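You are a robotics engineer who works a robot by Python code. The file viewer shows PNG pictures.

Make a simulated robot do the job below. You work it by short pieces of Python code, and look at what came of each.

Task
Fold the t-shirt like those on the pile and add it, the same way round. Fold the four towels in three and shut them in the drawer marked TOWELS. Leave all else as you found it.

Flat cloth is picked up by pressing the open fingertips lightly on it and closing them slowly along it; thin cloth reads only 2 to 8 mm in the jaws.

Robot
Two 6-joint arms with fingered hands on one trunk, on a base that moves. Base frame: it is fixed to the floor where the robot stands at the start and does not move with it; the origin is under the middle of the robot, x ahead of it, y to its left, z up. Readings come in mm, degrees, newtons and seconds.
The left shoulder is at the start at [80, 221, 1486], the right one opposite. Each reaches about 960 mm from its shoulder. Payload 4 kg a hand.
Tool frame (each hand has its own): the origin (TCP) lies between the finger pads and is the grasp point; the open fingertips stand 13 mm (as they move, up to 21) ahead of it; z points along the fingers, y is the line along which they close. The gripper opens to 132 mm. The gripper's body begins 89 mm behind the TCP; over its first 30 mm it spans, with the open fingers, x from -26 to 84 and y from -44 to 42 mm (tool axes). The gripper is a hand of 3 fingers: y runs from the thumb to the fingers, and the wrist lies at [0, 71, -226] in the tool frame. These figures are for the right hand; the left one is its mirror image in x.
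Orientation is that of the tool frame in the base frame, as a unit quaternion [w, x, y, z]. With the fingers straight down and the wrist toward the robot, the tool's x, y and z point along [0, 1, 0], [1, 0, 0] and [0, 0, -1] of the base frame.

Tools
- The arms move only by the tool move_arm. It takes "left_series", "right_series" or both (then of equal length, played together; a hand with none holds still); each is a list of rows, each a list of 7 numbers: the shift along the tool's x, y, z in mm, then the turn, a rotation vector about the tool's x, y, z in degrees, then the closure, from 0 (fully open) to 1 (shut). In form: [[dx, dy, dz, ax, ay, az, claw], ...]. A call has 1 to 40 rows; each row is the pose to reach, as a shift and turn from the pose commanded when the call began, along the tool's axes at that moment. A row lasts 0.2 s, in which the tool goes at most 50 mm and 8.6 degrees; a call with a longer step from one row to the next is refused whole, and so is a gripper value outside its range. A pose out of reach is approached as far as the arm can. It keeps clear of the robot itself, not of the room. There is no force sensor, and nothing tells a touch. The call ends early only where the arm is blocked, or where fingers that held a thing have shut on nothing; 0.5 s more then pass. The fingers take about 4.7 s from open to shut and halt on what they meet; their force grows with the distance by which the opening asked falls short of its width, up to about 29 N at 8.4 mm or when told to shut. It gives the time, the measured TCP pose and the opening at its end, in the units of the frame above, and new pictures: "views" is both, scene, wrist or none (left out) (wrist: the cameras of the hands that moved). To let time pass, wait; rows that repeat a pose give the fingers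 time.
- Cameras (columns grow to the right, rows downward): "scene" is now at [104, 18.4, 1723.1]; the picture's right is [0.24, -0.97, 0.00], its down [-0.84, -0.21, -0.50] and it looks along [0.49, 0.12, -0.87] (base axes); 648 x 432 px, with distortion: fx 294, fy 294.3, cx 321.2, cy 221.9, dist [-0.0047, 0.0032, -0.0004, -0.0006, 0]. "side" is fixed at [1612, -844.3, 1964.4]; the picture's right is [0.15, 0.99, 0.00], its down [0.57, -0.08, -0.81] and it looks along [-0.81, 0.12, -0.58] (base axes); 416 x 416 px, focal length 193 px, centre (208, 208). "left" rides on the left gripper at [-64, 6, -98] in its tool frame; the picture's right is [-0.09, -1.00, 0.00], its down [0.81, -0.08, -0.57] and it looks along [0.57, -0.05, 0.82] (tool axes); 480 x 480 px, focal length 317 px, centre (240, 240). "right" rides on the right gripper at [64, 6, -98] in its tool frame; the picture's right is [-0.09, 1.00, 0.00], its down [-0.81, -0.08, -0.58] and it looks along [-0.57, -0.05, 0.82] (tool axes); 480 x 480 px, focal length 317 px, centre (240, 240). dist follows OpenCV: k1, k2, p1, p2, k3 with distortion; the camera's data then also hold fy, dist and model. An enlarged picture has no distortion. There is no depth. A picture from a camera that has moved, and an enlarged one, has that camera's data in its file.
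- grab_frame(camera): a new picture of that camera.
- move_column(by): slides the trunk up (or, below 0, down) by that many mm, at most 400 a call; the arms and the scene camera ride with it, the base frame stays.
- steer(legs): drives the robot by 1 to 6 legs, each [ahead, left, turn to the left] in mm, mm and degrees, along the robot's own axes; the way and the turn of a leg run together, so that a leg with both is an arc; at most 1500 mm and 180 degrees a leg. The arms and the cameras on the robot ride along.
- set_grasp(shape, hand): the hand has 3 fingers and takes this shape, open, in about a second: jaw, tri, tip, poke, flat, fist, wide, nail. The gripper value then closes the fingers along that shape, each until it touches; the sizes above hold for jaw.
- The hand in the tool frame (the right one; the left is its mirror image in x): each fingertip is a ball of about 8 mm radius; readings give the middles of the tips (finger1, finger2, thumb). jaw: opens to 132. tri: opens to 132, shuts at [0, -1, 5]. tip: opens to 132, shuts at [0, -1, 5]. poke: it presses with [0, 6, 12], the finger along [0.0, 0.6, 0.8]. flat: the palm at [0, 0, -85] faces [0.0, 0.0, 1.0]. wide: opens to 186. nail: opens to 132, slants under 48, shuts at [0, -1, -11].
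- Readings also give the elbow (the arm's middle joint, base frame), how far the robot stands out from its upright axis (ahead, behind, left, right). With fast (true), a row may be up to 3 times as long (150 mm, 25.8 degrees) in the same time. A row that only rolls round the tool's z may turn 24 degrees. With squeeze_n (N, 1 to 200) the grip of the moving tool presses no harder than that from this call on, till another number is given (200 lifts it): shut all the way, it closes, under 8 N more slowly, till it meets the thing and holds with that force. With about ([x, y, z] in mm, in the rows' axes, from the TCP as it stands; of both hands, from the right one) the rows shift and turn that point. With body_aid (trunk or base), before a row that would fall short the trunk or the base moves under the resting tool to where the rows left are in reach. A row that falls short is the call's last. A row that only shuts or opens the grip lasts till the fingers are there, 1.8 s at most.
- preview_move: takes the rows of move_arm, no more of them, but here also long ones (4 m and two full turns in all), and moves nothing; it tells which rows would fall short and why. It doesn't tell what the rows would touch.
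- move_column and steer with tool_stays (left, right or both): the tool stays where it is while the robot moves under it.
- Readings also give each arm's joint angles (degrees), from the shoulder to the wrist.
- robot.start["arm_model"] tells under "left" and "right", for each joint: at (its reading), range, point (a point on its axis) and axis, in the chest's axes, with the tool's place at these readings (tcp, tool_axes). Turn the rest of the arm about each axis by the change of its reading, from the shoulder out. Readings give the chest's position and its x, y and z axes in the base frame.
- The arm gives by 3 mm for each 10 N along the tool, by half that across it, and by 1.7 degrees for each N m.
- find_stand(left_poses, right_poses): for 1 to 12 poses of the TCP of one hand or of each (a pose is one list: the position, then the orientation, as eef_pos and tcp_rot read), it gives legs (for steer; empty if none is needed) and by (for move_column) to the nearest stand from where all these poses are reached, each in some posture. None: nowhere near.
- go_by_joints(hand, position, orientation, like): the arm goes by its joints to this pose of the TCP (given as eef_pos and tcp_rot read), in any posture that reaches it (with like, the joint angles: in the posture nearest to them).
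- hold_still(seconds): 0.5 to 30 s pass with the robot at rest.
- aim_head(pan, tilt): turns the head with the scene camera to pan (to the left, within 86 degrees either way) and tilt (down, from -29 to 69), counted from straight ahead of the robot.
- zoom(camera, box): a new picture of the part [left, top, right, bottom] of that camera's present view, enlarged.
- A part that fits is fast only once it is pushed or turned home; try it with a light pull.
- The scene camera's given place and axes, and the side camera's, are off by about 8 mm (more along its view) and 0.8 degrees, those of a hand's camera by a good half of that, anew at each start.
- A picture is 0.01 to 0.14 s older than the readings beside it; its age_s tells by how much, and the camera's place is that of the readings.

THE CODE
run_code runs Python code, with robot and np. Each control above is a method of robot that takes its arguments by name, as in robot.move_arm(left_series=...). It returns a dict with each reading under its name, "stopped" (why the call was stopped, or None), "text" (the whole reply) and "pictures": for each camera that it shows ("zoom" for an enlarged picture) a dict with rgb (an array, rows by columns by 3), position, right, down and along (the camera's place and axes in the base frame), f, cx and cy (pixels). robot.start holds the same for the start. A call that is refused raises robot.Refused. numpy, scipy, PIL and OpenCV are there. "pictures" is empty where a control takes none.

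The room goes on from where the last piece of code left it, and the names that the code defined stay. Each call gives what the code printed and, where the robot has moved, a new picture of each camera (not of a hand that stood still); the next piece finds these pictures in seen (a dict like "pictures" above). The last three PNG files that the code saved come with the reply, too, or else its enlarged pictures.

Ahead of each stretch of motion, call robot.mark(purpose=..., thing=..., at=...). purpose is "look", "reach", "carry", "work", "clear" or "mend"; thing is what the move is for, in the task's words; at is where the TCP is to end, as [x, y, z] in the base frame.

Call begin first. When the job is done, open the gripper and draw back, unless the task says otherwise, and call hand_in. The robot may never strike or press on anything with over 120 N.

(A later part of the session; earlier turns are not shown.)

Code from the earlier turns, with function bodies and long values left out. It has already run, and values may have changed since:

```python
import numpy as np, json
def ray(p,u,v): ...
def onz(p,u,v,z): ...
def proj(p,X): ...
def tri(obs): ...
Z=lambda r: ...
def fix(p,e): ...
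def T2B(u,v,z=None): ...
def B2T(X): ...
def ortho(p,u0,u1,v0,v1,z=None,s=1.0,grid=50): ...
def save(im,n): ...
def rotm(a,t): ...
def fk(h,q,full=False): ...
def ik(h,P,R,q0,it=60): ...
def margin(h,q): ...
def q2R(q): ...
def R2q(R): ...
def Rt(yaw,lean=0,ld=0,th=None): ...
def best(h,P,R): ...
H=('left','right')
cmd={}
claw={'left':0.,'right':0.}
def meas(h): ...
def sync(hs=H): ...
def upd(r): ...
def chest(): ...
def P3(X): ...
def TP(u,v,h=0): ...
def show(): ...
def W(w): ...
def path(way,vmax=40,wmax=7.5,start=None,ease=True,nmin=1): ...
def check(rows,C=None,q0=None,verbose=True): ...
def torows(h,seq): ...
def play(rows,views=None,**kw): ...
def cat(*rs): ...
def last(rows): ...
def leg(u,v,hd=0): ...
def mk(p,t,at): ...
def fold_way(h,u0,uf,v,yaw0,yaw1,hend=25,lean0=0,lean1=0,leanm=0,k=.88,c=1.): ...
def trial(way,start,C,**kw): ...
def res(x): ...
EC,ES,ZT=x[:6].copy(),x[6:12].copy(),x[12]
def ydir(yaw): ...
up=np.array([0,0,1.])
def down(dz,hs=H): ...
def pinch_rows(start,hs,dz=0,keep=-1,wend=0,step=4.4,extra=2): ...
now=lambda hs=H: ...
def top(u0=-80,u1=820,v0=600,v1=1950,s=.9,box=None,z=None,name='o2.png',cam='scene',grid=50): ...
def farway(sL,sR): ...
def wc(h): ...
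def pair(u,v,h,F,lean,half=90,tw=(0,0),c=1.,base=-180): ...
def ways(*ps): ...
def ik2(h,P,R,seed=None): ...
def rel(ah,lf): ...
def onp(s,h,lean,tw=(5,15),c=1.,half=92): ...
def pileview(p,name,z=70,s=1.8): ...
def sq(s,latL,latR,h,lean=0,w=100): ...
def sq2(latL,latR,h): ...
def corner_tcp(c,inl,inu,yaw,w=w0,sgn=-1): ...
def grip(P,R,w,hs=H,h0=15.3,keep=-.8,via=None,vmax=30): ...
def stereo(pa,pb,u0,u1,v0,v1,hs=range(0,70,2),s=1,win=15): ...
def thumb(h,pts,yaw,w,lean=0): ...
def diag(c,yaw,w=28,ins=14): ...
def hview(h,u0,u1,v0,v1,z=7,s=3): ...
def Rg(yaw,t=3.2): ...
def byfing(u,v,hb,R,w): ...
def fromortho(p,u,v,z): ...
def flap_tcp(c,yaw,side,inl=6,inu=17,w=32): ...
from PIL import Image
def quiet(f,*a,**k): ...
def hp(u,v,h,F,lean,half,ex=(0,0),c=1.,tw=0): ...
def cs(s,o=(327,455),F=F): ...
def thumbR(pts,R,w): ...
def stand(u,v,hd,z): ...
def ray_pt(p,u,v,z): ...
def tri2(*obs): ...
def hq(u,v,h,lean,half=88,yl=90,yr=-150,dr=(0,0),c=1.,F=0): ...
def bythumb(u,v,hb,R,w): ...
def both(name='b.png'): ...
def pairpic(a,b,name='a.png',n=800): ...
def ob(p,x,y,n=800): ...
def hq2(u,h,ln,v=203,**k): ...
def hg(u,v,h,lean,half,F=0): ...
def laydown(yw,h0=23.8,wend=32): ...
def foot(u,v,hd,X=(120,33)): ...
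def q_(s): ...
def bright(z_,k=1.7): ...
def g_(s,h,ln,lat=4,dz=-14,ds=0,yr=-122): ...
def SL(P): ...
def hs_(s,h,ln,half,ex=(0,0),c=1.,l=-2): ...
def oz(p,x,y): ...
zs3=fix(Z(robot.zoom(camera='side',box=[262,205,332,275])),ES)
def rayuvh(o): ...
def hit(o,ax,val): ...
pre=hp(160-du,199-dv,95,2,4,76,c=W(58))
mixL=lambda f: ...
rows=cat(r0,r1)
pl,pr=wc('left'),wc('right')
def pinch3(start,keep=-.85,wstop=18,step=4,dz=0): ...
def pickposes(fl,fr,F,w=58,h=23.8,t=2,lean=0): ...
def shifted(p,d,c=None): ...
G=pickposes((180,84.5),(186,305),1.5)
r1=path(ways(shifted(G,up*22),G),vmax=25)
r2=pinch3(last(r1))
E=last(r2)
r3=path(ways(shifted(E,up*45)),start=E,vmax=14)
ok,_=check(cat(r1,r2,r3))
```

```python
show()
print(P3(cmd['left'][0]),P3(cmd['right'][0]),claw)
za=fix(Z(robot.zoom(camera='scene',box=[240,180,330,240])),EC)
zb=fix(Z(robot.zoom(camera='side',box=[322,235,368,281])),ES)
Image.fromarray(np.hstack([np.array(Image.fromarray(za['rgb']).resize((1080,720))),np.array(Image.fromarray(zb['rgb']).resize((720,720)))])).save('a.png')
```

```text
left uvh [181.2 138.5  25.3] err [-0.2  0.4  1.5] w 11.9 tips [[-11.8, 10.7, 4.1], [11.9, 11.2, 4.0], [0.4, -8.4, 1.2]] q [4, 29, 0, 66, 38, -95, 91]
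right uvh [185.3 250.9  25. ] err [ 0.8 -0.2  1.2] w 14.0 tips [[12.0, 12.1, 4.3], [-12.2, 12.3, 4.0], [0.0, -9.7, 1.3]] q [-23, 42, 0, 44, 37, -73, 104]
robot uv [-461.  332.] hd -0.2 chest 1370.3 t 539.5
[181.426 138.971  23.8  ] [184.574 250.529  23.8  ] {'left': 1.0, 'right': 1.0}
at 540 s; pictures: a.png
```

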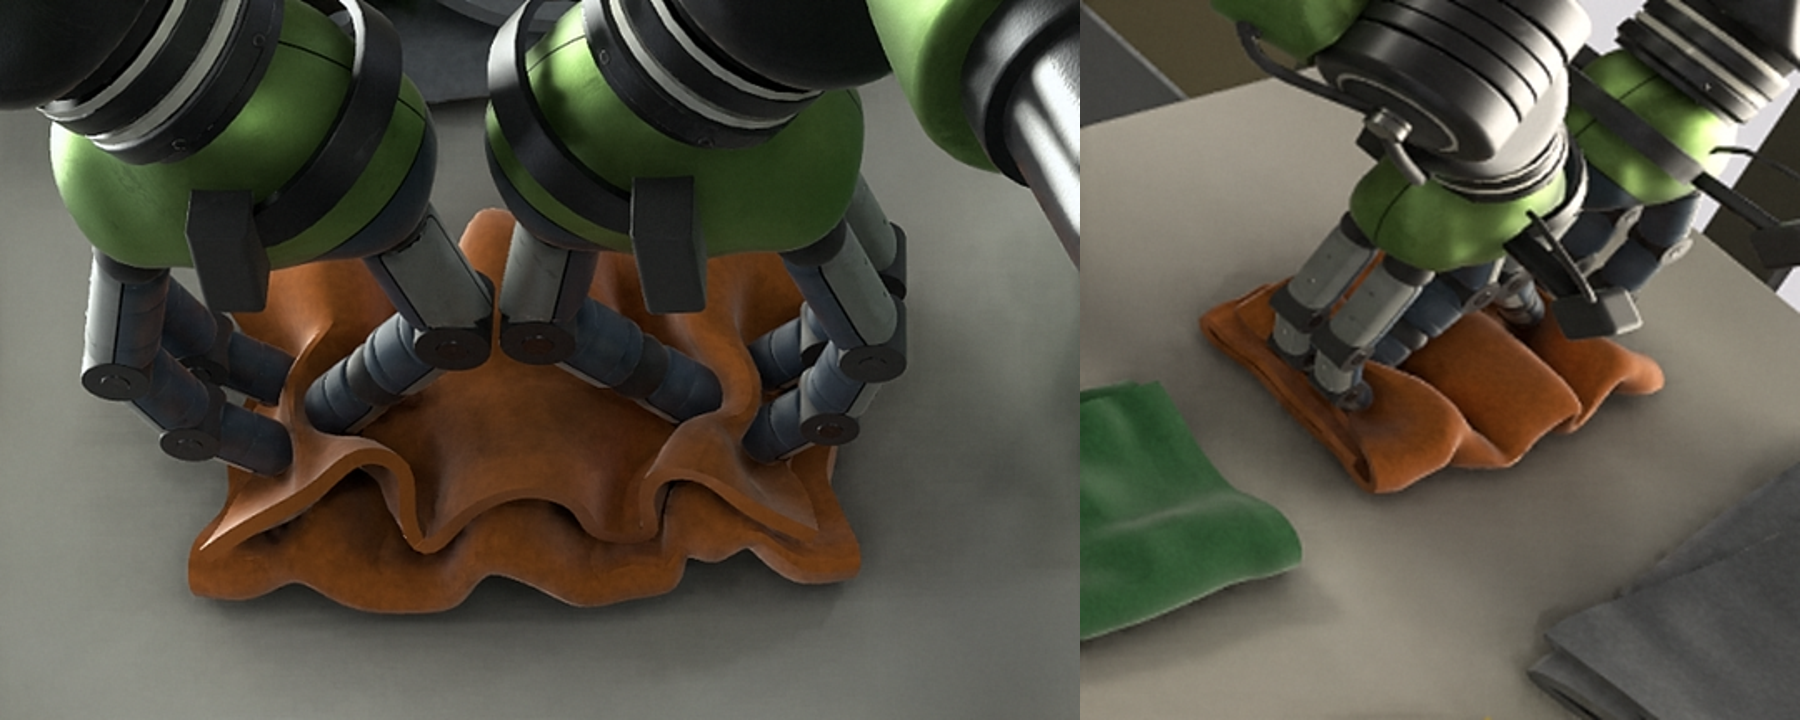

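```python
E=now()
tg={'left':(E['left'][0]+up*28+ydir(91.5)*8,E['left'][1],1.),'right':(E['right'][0]+up*28+ydir(-88.5)*8,E['right'][1],1.)}
mk('carry','orange towel',tg['right'][0])
play(path(ways(tg),vmax=10));show()
def peek(bs,bd,name='a.png'):
    za=fix(Z(robot.zoom(camera='scene',box=bs)),EC);zb=fix(Z(robot.zoom(camera='side',box=bd)),ES)
    Image.fromarray(np.hstack([np.array(Image.fromarray(za['rgb']).resize((1080,720),Image.BICUBIC)),np.array(Image.fromarray(zb['rgb']).resize((720,720),Image.BICUBIC))])).save(name)
    return za,zb
za,zb=peek([240,180,330,240],[322,235,368,281])
both('c.png')
```

```text
left uvh [181.3 131.   51.7] err [ 0.1  0.  -0.1] w 10.8 tips [[-12.2, 9.8, 3.9], [12.7, 10.1, 3.6], [0.4, -8.4, 1.2]] q [5, 29, 0, 70, 38, -99, 93]
right uvh [184.8 258.2  51.5] err [-0.1  0.3 -0.3] w 13.7 tips [[12.0, 12.1, 4.3], [-12.2, 12.3, 4.0], [0.0, -9.7, 1.3]] q [-22, 40, 0, 52, 36, -78, 108]
robot uv [-461.  332.] hd -0.2 chest 1370.3 t 541.0
at 541 s; pictures: scene, right, left, side, a.png, c.png
```

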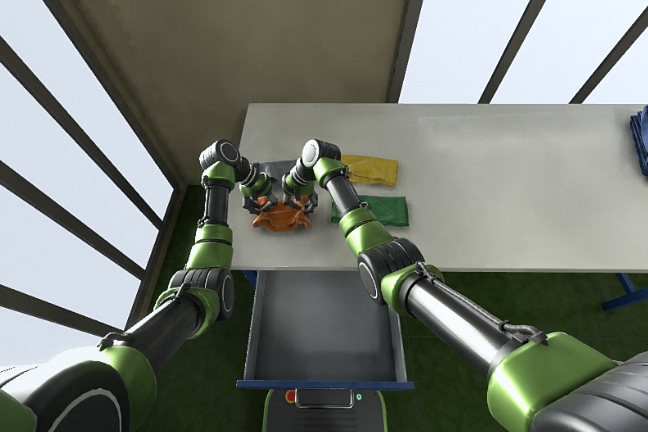

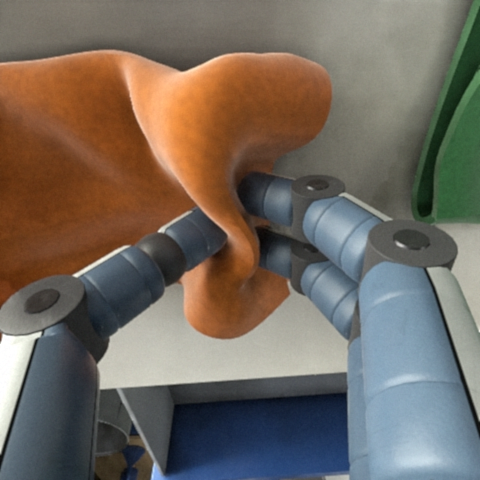

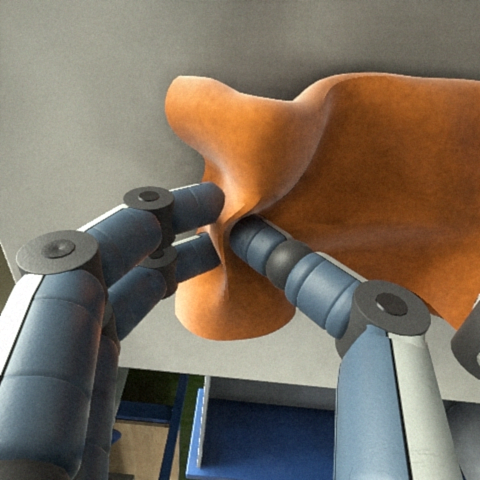

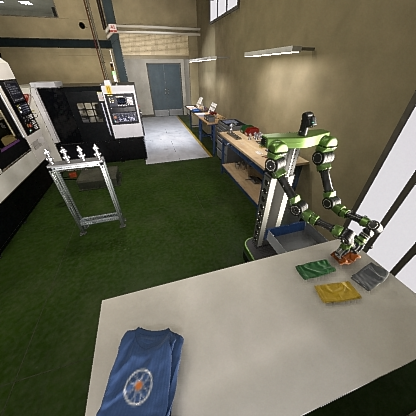

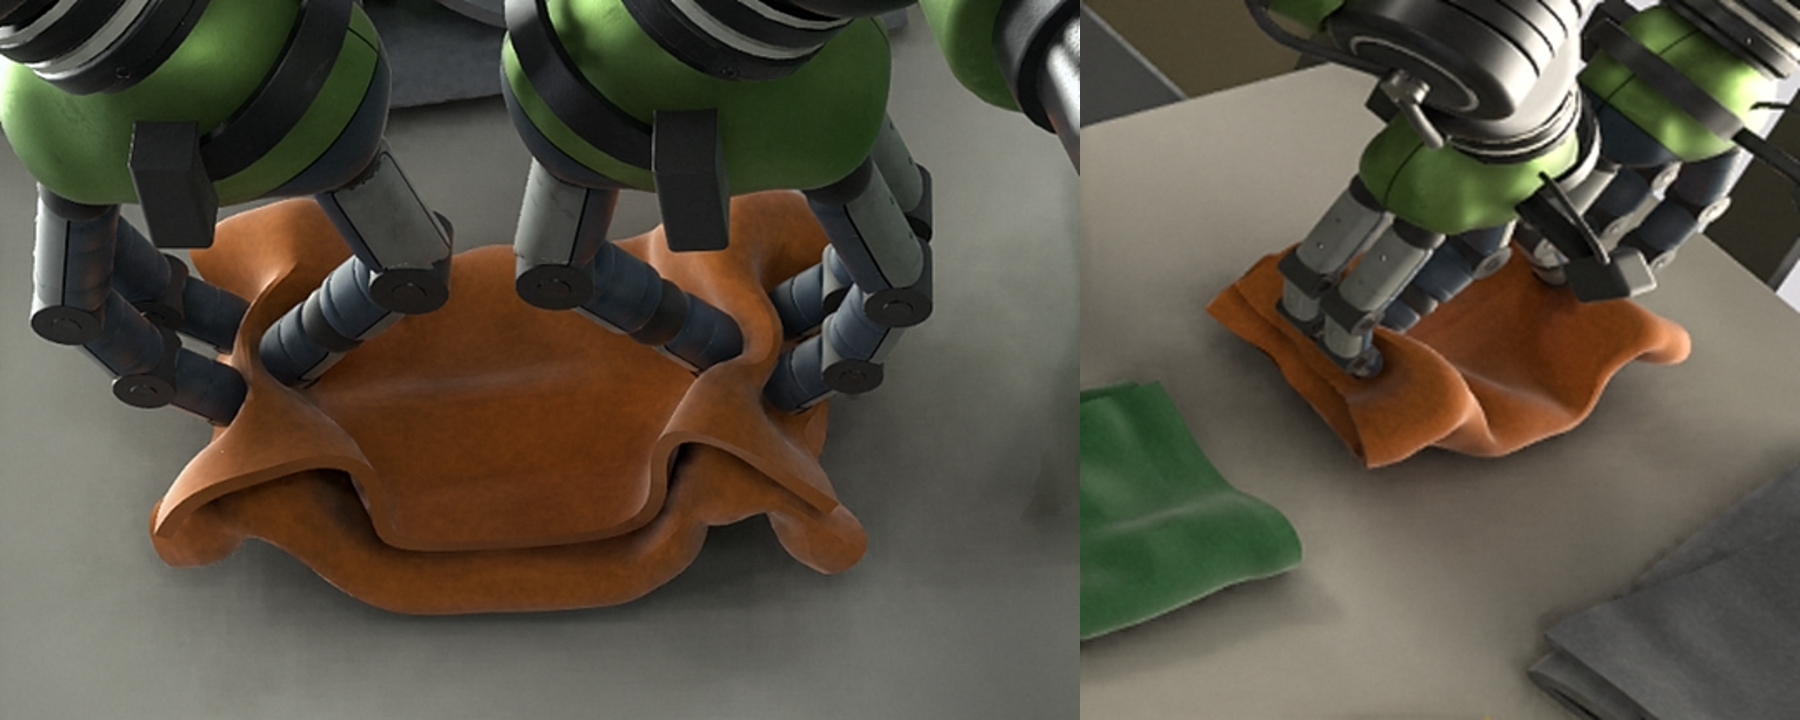

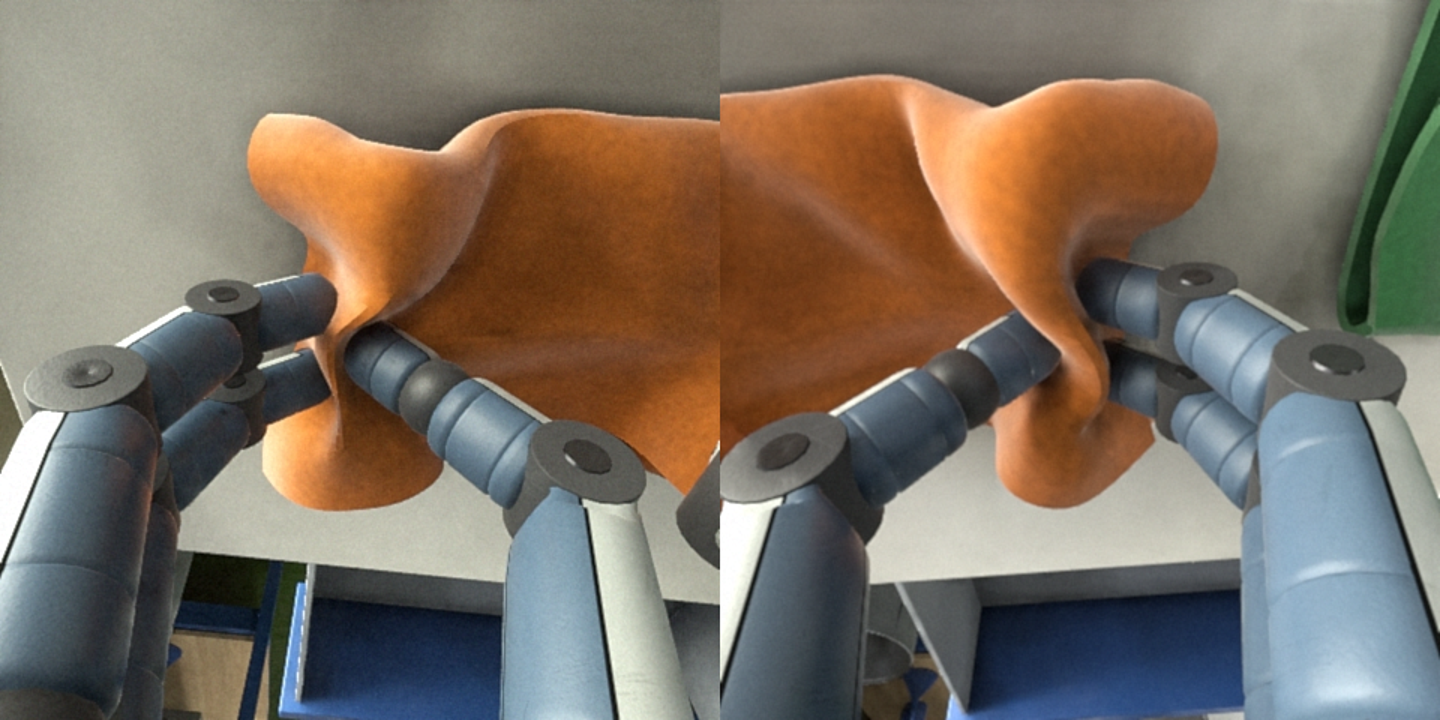

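```python
def carrypose(u,v,h,F,lean,half,t=1.,c=1.):
    C=TP(u,v,h);out={}
    for hnd,yw in (('left',F+90),('right',F-90)):
        out[hnd]=(C+ydir(yw)*half,rotm(np.cross([0,0,-1.],ydir(F)),np.radians(lean))@Rg(yw,t),c)
    return out
rows=path(ways(carrypose(178,196,82,1.5,1,70),carrypose(150,204,98,1,3,71)),vmax=18)
ok,_=check(rows)
mk('carry','orange towel',TP(-100,404,-115))
play(rows);show()
za,zb=peek([240,180,330,240],[322,228,368,274])
```

```text
left n 6 bad [] margin 10 dq 5 elbow h 244 end q [5, 24, 0, 86, 41, -105, 98]
right n 6 bad [] margin 28 dq 6 elbow h 270 end q [-22, 31, 0, 75, 35, -87, 114]
arm-arm 124
left uvh [148.4 133.7  98.3] err [-0.3 -0.8  0.3] w 10.8 tips [[-12.2, 9.8, 3.9], [12.7, 10.1, 3.6], [0.4, -8.4, 1.2]] q [5, 23, 0, 87, 41, -106, 98]
right uvh [150.6 274.   98.2] err [-0.7  0.8  0.2] w 13.7 tips [[11.7, 11.2, 4.3], [-12.1, 10.6, 4.3], [0.0, -9.7, 1.3]] q [-22, 30, 0, 76, 35, -87, 114]
robot uv [-461.  332.] hd -0.2 chest 1370.3 t 542.7
at 543 s; pictures: scene, right, left, side, a.png
```

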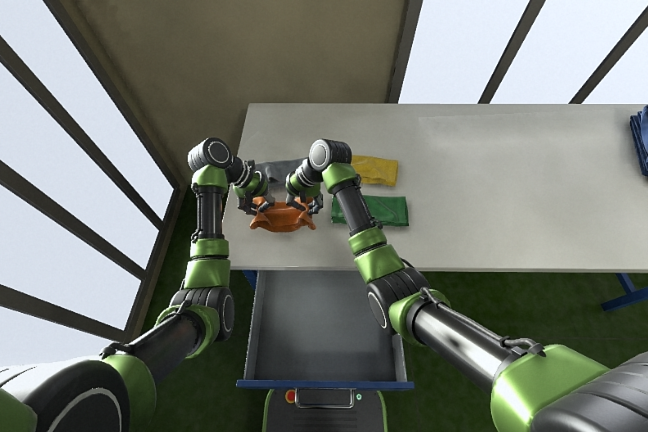

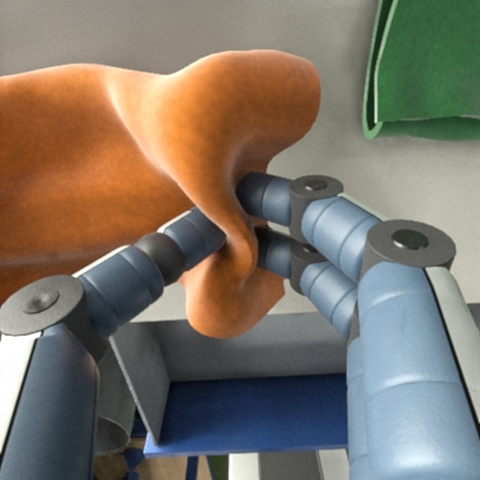

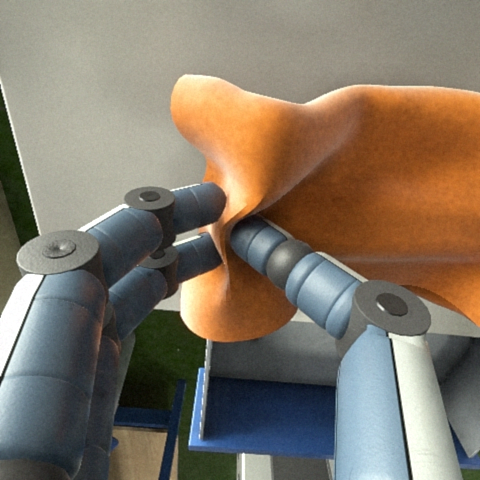

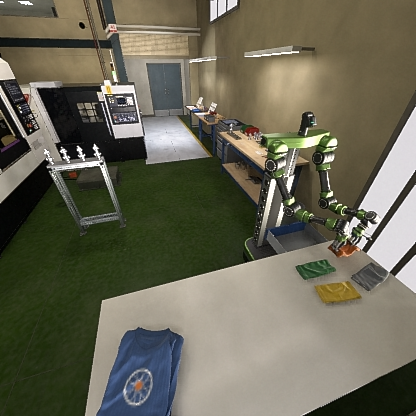

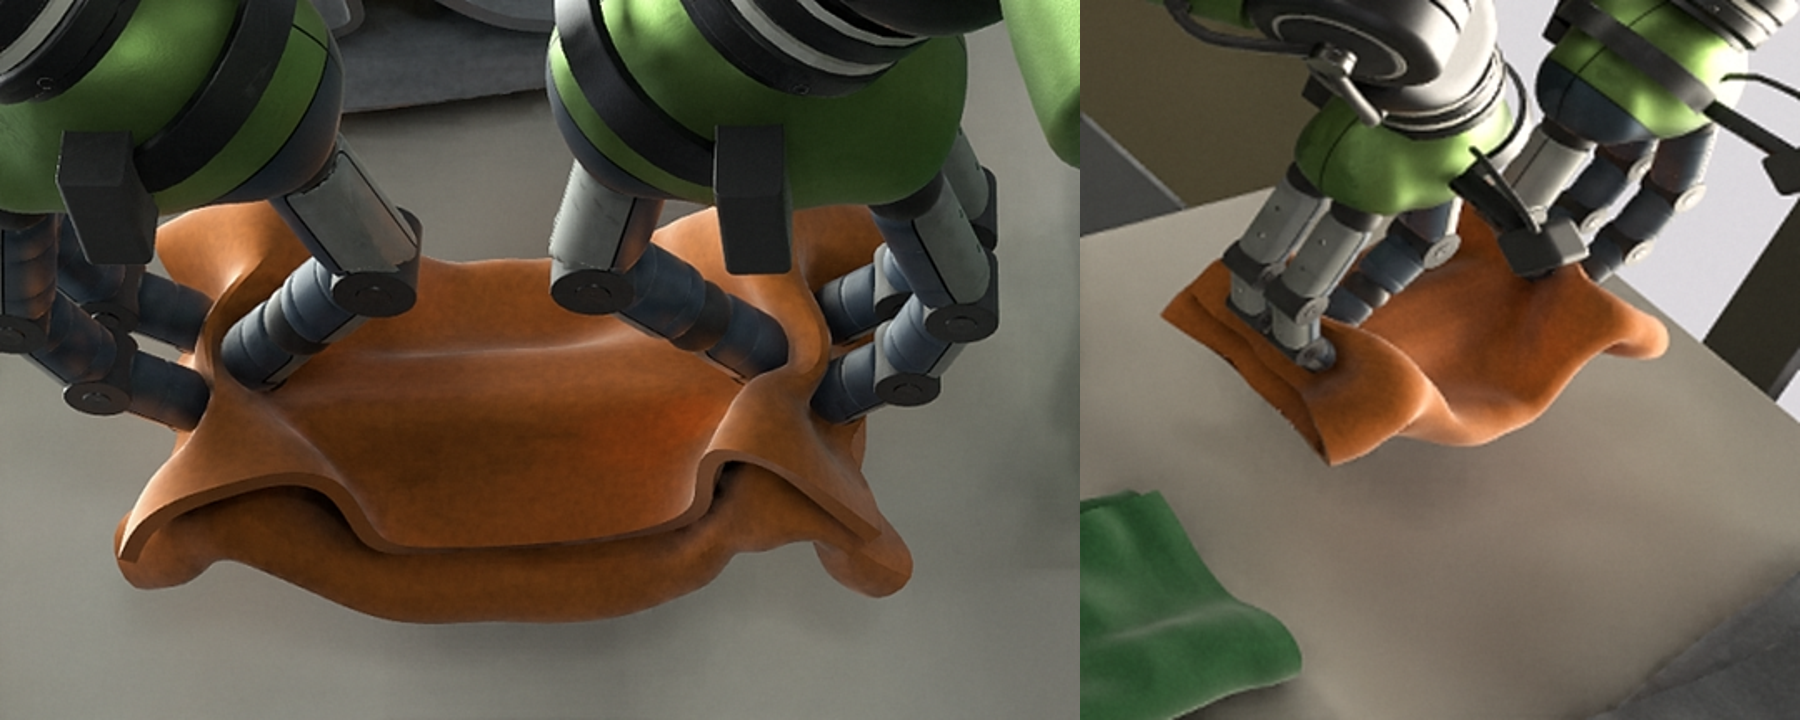

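```python
rows=path(ways(carrypose(20,270,102,0.5,6,70.5),carrypose(-85,326,80,0,7,70.5),carrypose(-102,332,10,0,5,70.5),carrypose(-97,332,-70,0,4,70.5),carrypose(-94,332,-115,0,3,70.5)),vmax=34)
ok,_=check(rows)
print([(P3(P+R@np.array([84,6,-98])).round(0).tolist()) for P,R,c in rows['right']])
if ok:
    play(rows);show()
    za,zb=peek([255,255,395,349],[285,205,345,265])
    both('c.png')
```

```text
left n 16 bad [] margin 8 dq 7 elbow h 196 end q [-16, -13, 0, 94, 39, -71, 96]
right n 16 bad [] margin 19 dq 8 elbow h 196 end q [-17, -12, 0, 94, 39, -70, 96]
arm-arm 137
[[220.0, 283.0, 201.0], [196.0, 294.0, 204.0], [166.0, 309.0, 206.0], [135.0, 324.0, 207.0], [105.0, 339.0, 208.0], [74.0, 355.0, 208.0], [39.0, 373.0, 204.0], [8.0, 390.0, 197.0], [-13.0, 400.0, 188.0], [-22.0, 404.0, 164.0], [-27.0, 407.0, 125.0], [-26.0, 407.0, 91.0], [-22.0, 407.0, 58.0], [-19.0, 407.0, 24.0], [-16.0, 407.0, -2.0], [-15.0, 407.0, -13.0]]
left uvh [ -94.1  262.4 -114. ] err [ 0. -1.  1.] w 10.8 tips [[-12.2, 9.8, 3.9], [12.7, 10.1, 3.6], [0.4, -8.4, 1.2]] q [-16, -13, 0, 95, 39, -71, 96]
right uvh [ -94.4  402.7 -113.4] err [-0.3 -0.2  1.6] w 13.7 tips [[11.7, 11.2, 4.3], [-12.1, 10.6, 4.3], [0.0, -9.7, 1.3]] q [-17, -12, 0, 94, 39, -71, 96]
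robot uv [-461.  332.] hd -0.2 chest 1370.3 t 546.4
at 546 s; pictures: scene, right, left, side, a.png, c.png
```

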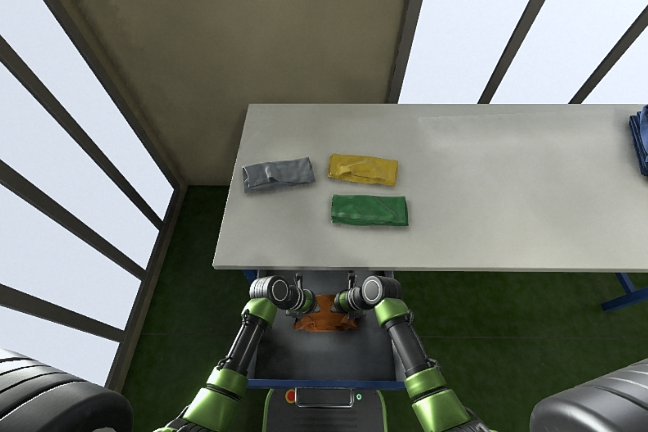

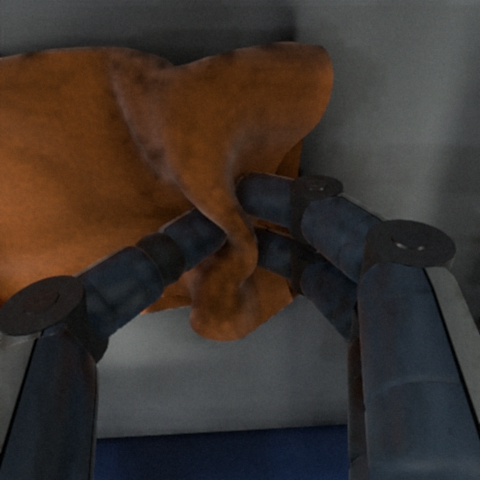

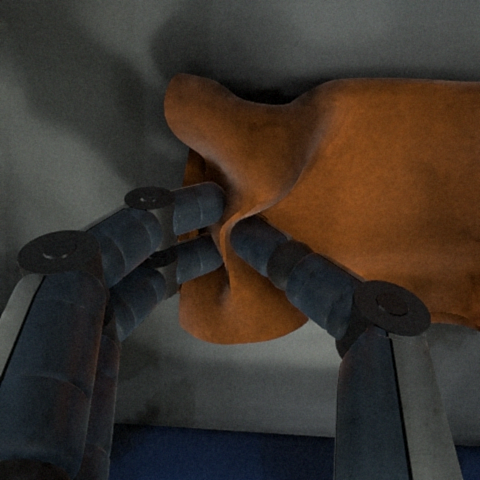

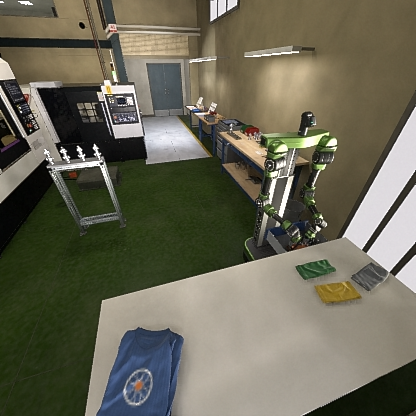

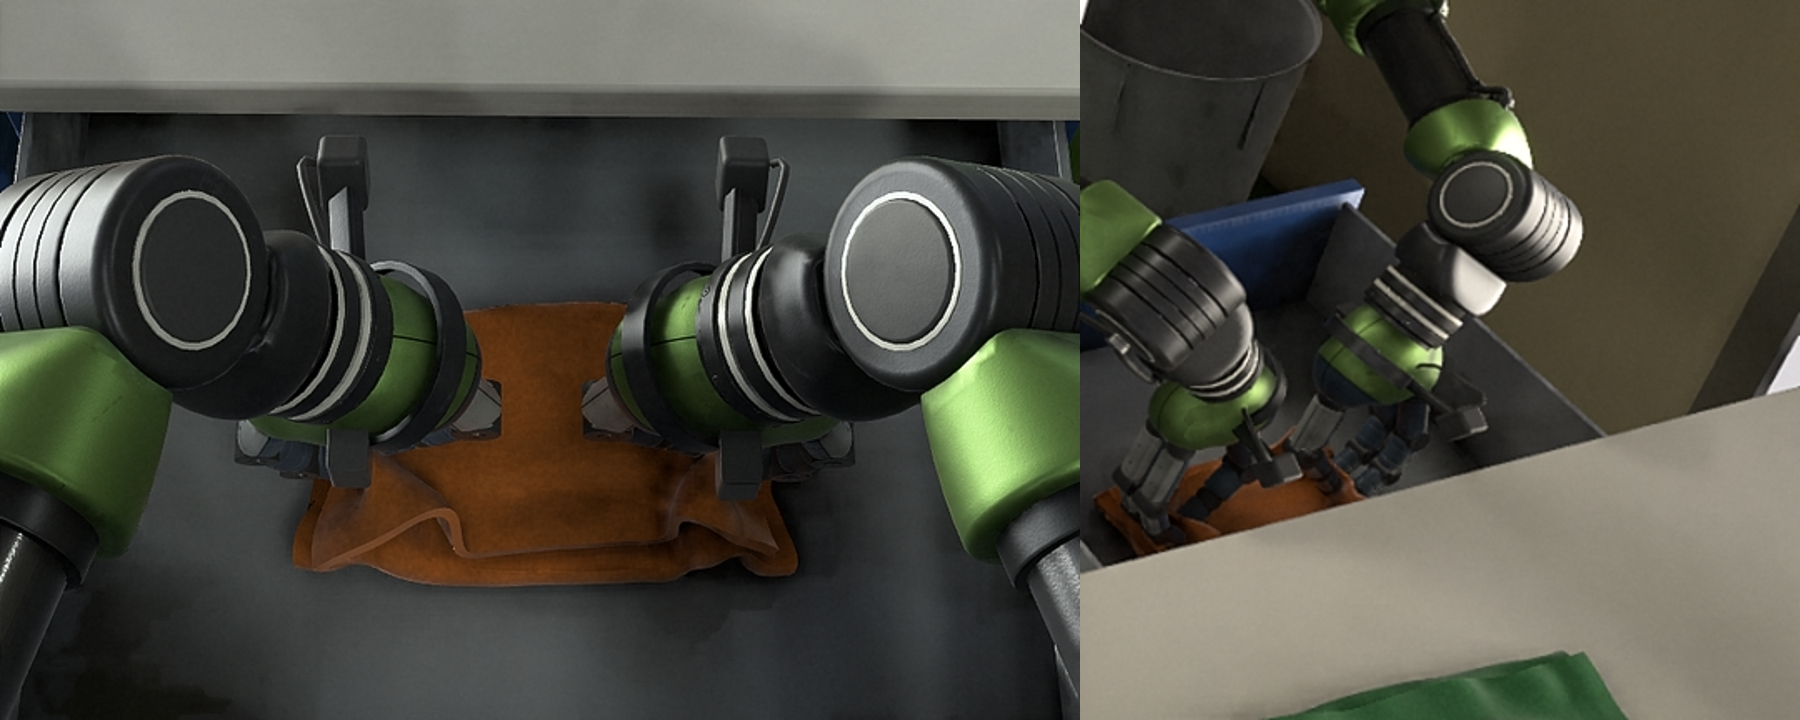

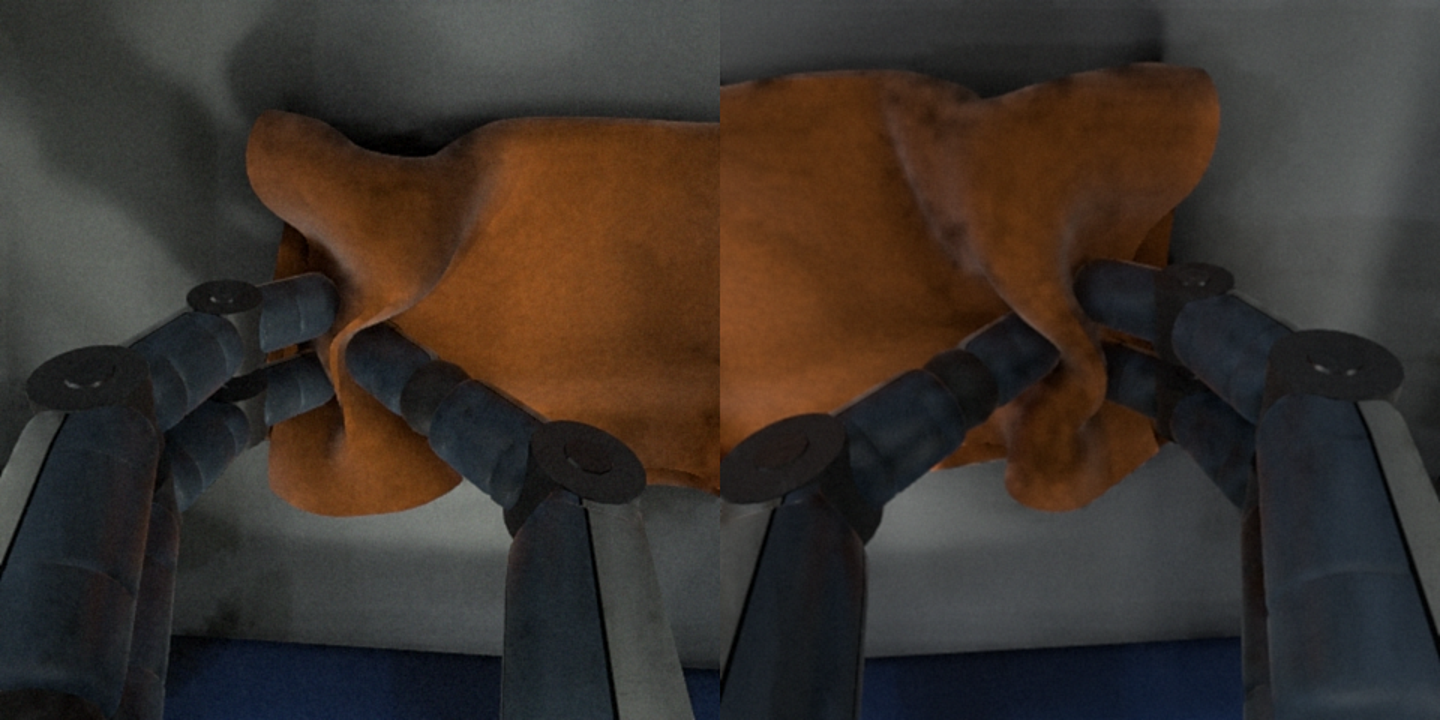

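```python
def unpinch(start,w0,wend=46,k=1.,dz=0,step=4.4):
    out={};n=int(np.ceil((wend-min(w0.values()))/step))
    for h in H:
        P,R,c=start[h];yv=R[:,1].copy();yv[2]=0
        out[h]=[(P,R,W(w0[h]-4))]+[(P+k*yv*(w-w0[h])/2+up*dz*min(1,(i+1)/3),R,W(w)) for i,w in enumerate(np.linspace(w0[h],wend,n+1)[1:])]
    return out
r1=unpinch(now(),{'left':11,'right':13.5},46,dz=-.5)
mk('work','orange towel',r1['right'][-1][0])
play(r1);show()
za,zb=peek([255,255,395,349],[285,205,345,265])
both('c.png')
```

```text
left uvh [ -93.7  244.8 -115.9] err [ 0.5 -0.7 -0.4] w 47.5 tips [[-11.5, 31.5, 4.6], [12.6, 30.7, 5.1], [-0.8, -33.1, 3.7]] q [-13, -13, 0, 95, 39, -72, 93]
right uvh [ -94.5  419.3 -115.7] err [-0.4 -0.7 -0.2] w 32.4 tips [[12.2, 17.2, 3.1], [-12.5, 20.1, 3.2], [0.3, -21.3, 2.6]] q [-14, -13, 0, 95, 39, -72, 93]
robot uv [-461.  332.] hd -0.2 chest 1370.3 t 548.9
at 549 s; pictures: scene, right, left, side, a.png, c.png
```

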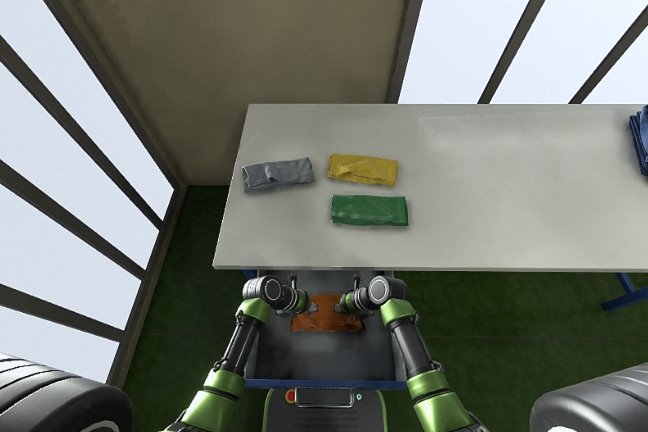

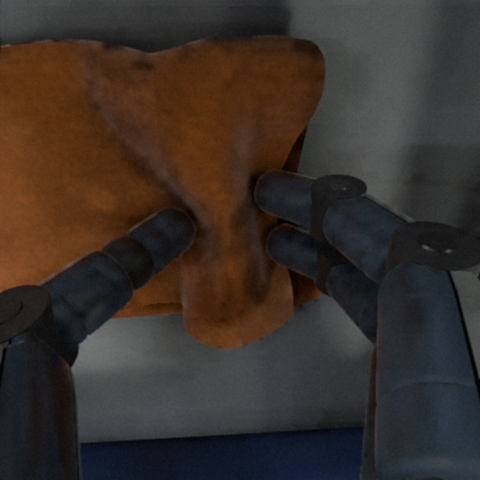

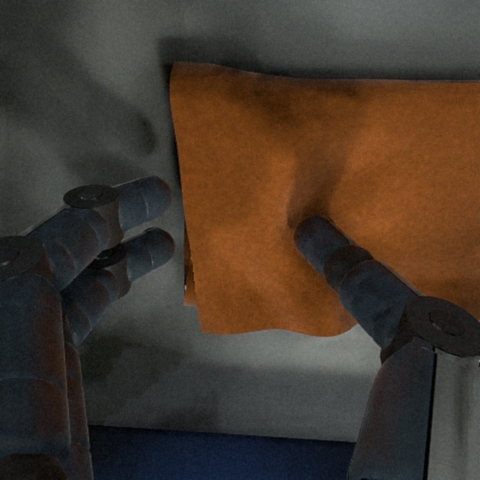

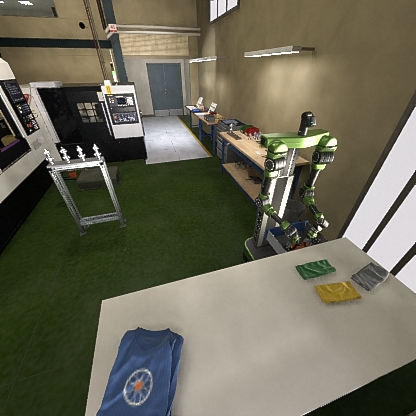

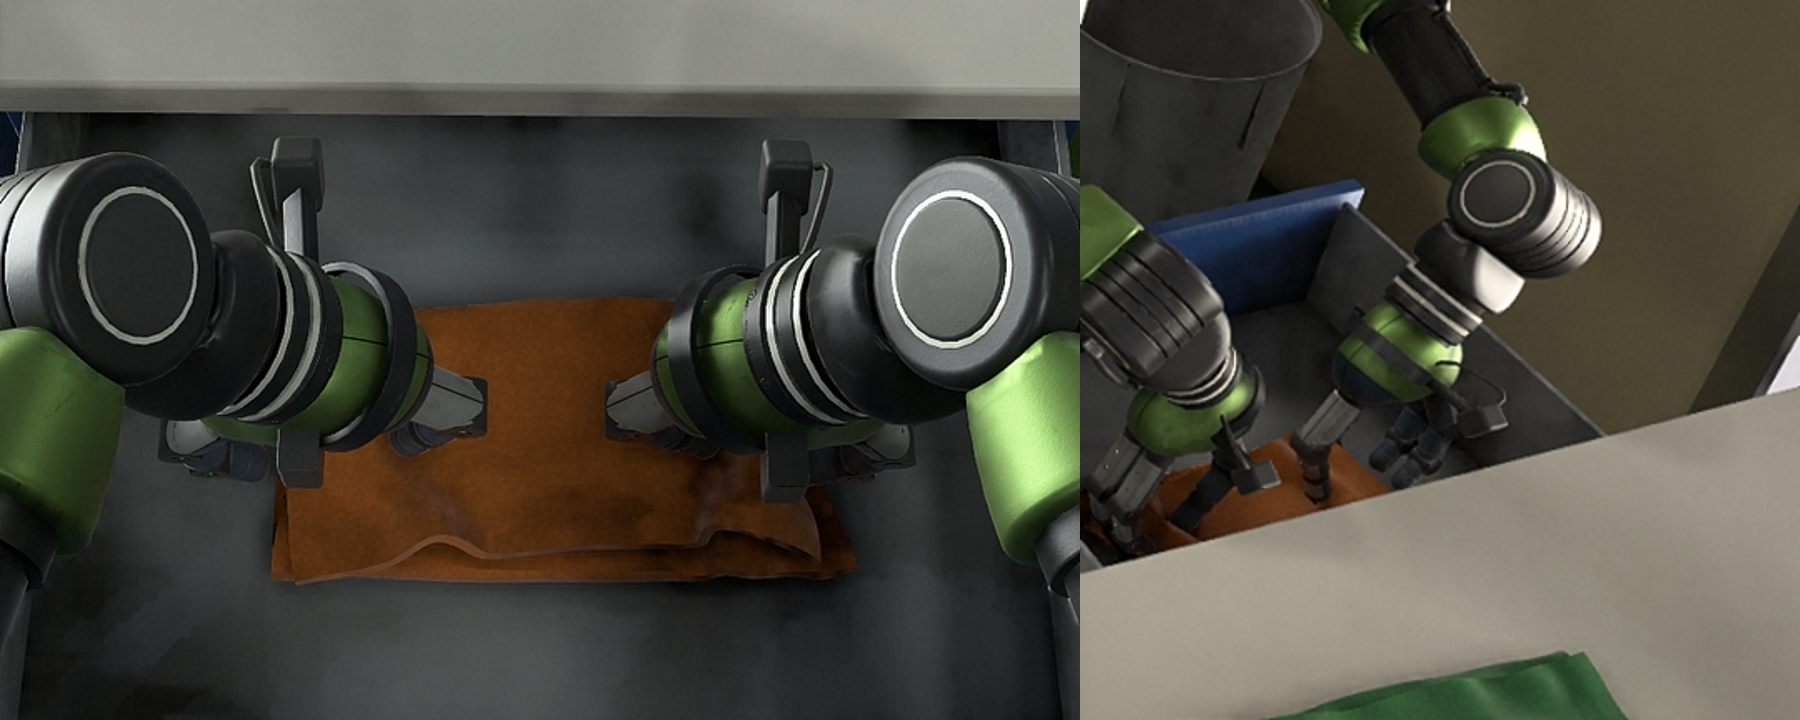

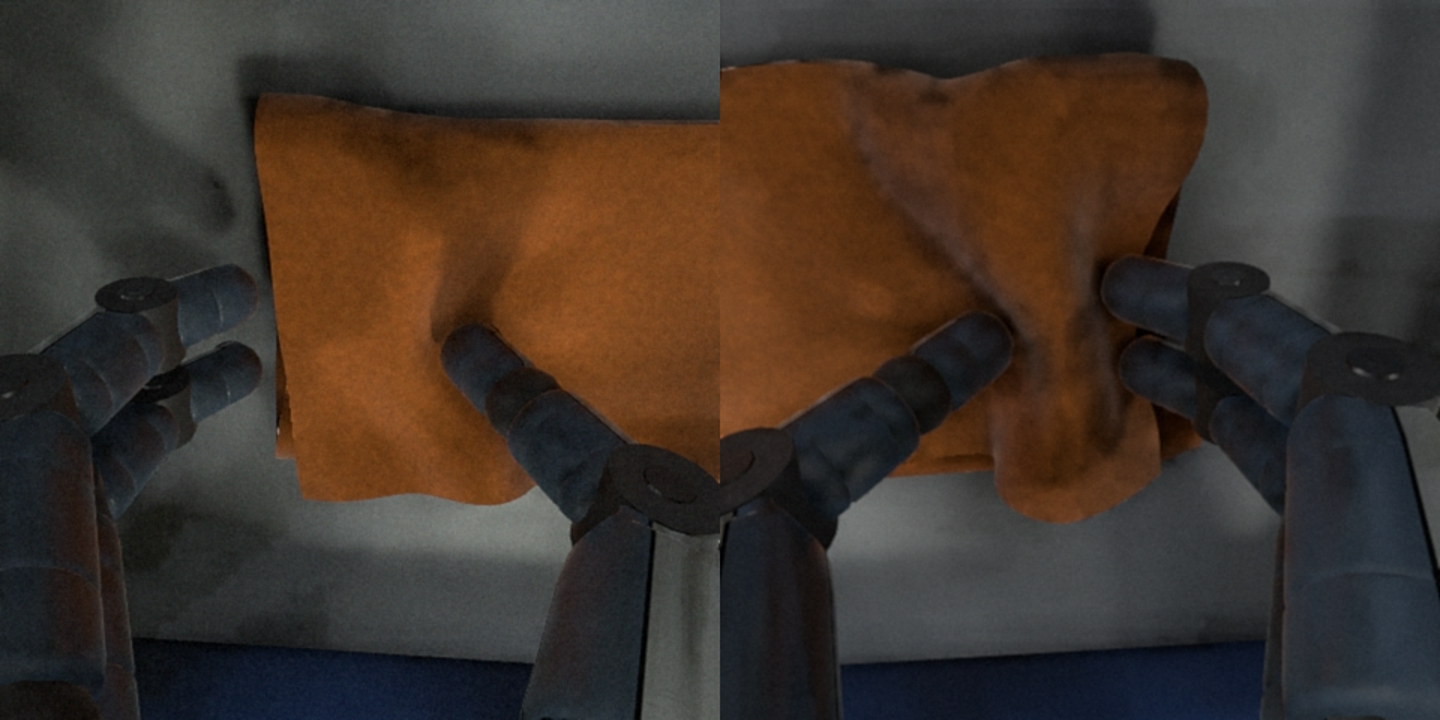

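```python
r=robot.grab_frame(camera='right');print({k:v for k,v in r.items() if 'right' in k}, r.get('clock'))
print(r['text'][:1500])
```

```text
{} None
taken
at 549 s; pictures: none, as the robot has not moved
```

```python
N=now();P,R,c=N['right'];yv=ydir(-90)
r1={'right':[(P+yv*1.5,R,W(50)),(P+yv*3,R,W(54)),(P+yv*4,R,W(56))],'left':[N['left']]*3}
E=last(r1)
r2=path(ways(shifted(E,up*50-ydir(0)*6,W(57))),start=E,vmax=22)
mk('clear','orange towel',r2['right'][-1][0])
play(cat(r1,r2));show()
za,zb=peek([255,255,395,349],[285,205,345,265])
both('c.png')
```

```text
left uvh [-100.   244.5  -65.9] err [ 0.1 -0.5 -0.4] w 56.2 tips [[-11.6, 35.7, 5.1], [11.7, 35.4, 5.1], [-0.2, -37.2, 4.4]] q [-13, -16, 0, 105, 38, -78, 98]
right uvh [-100.2  423.4  -66. ] err [-0.1 -0.7 -0.5] w 56.2 tips [[12.2, 36.1, 4.8], [-12.2, 35.1, 5.5], [-0.4, -37.8, 3.8]] q [-13, -16, 0, 105, 38, -79, 98]
robot uv [-461.  332.] hd -0.2 chest 1370.3 t 551.5
at 552 s; pictures: scene, right, left, side, a.png, c.png
```

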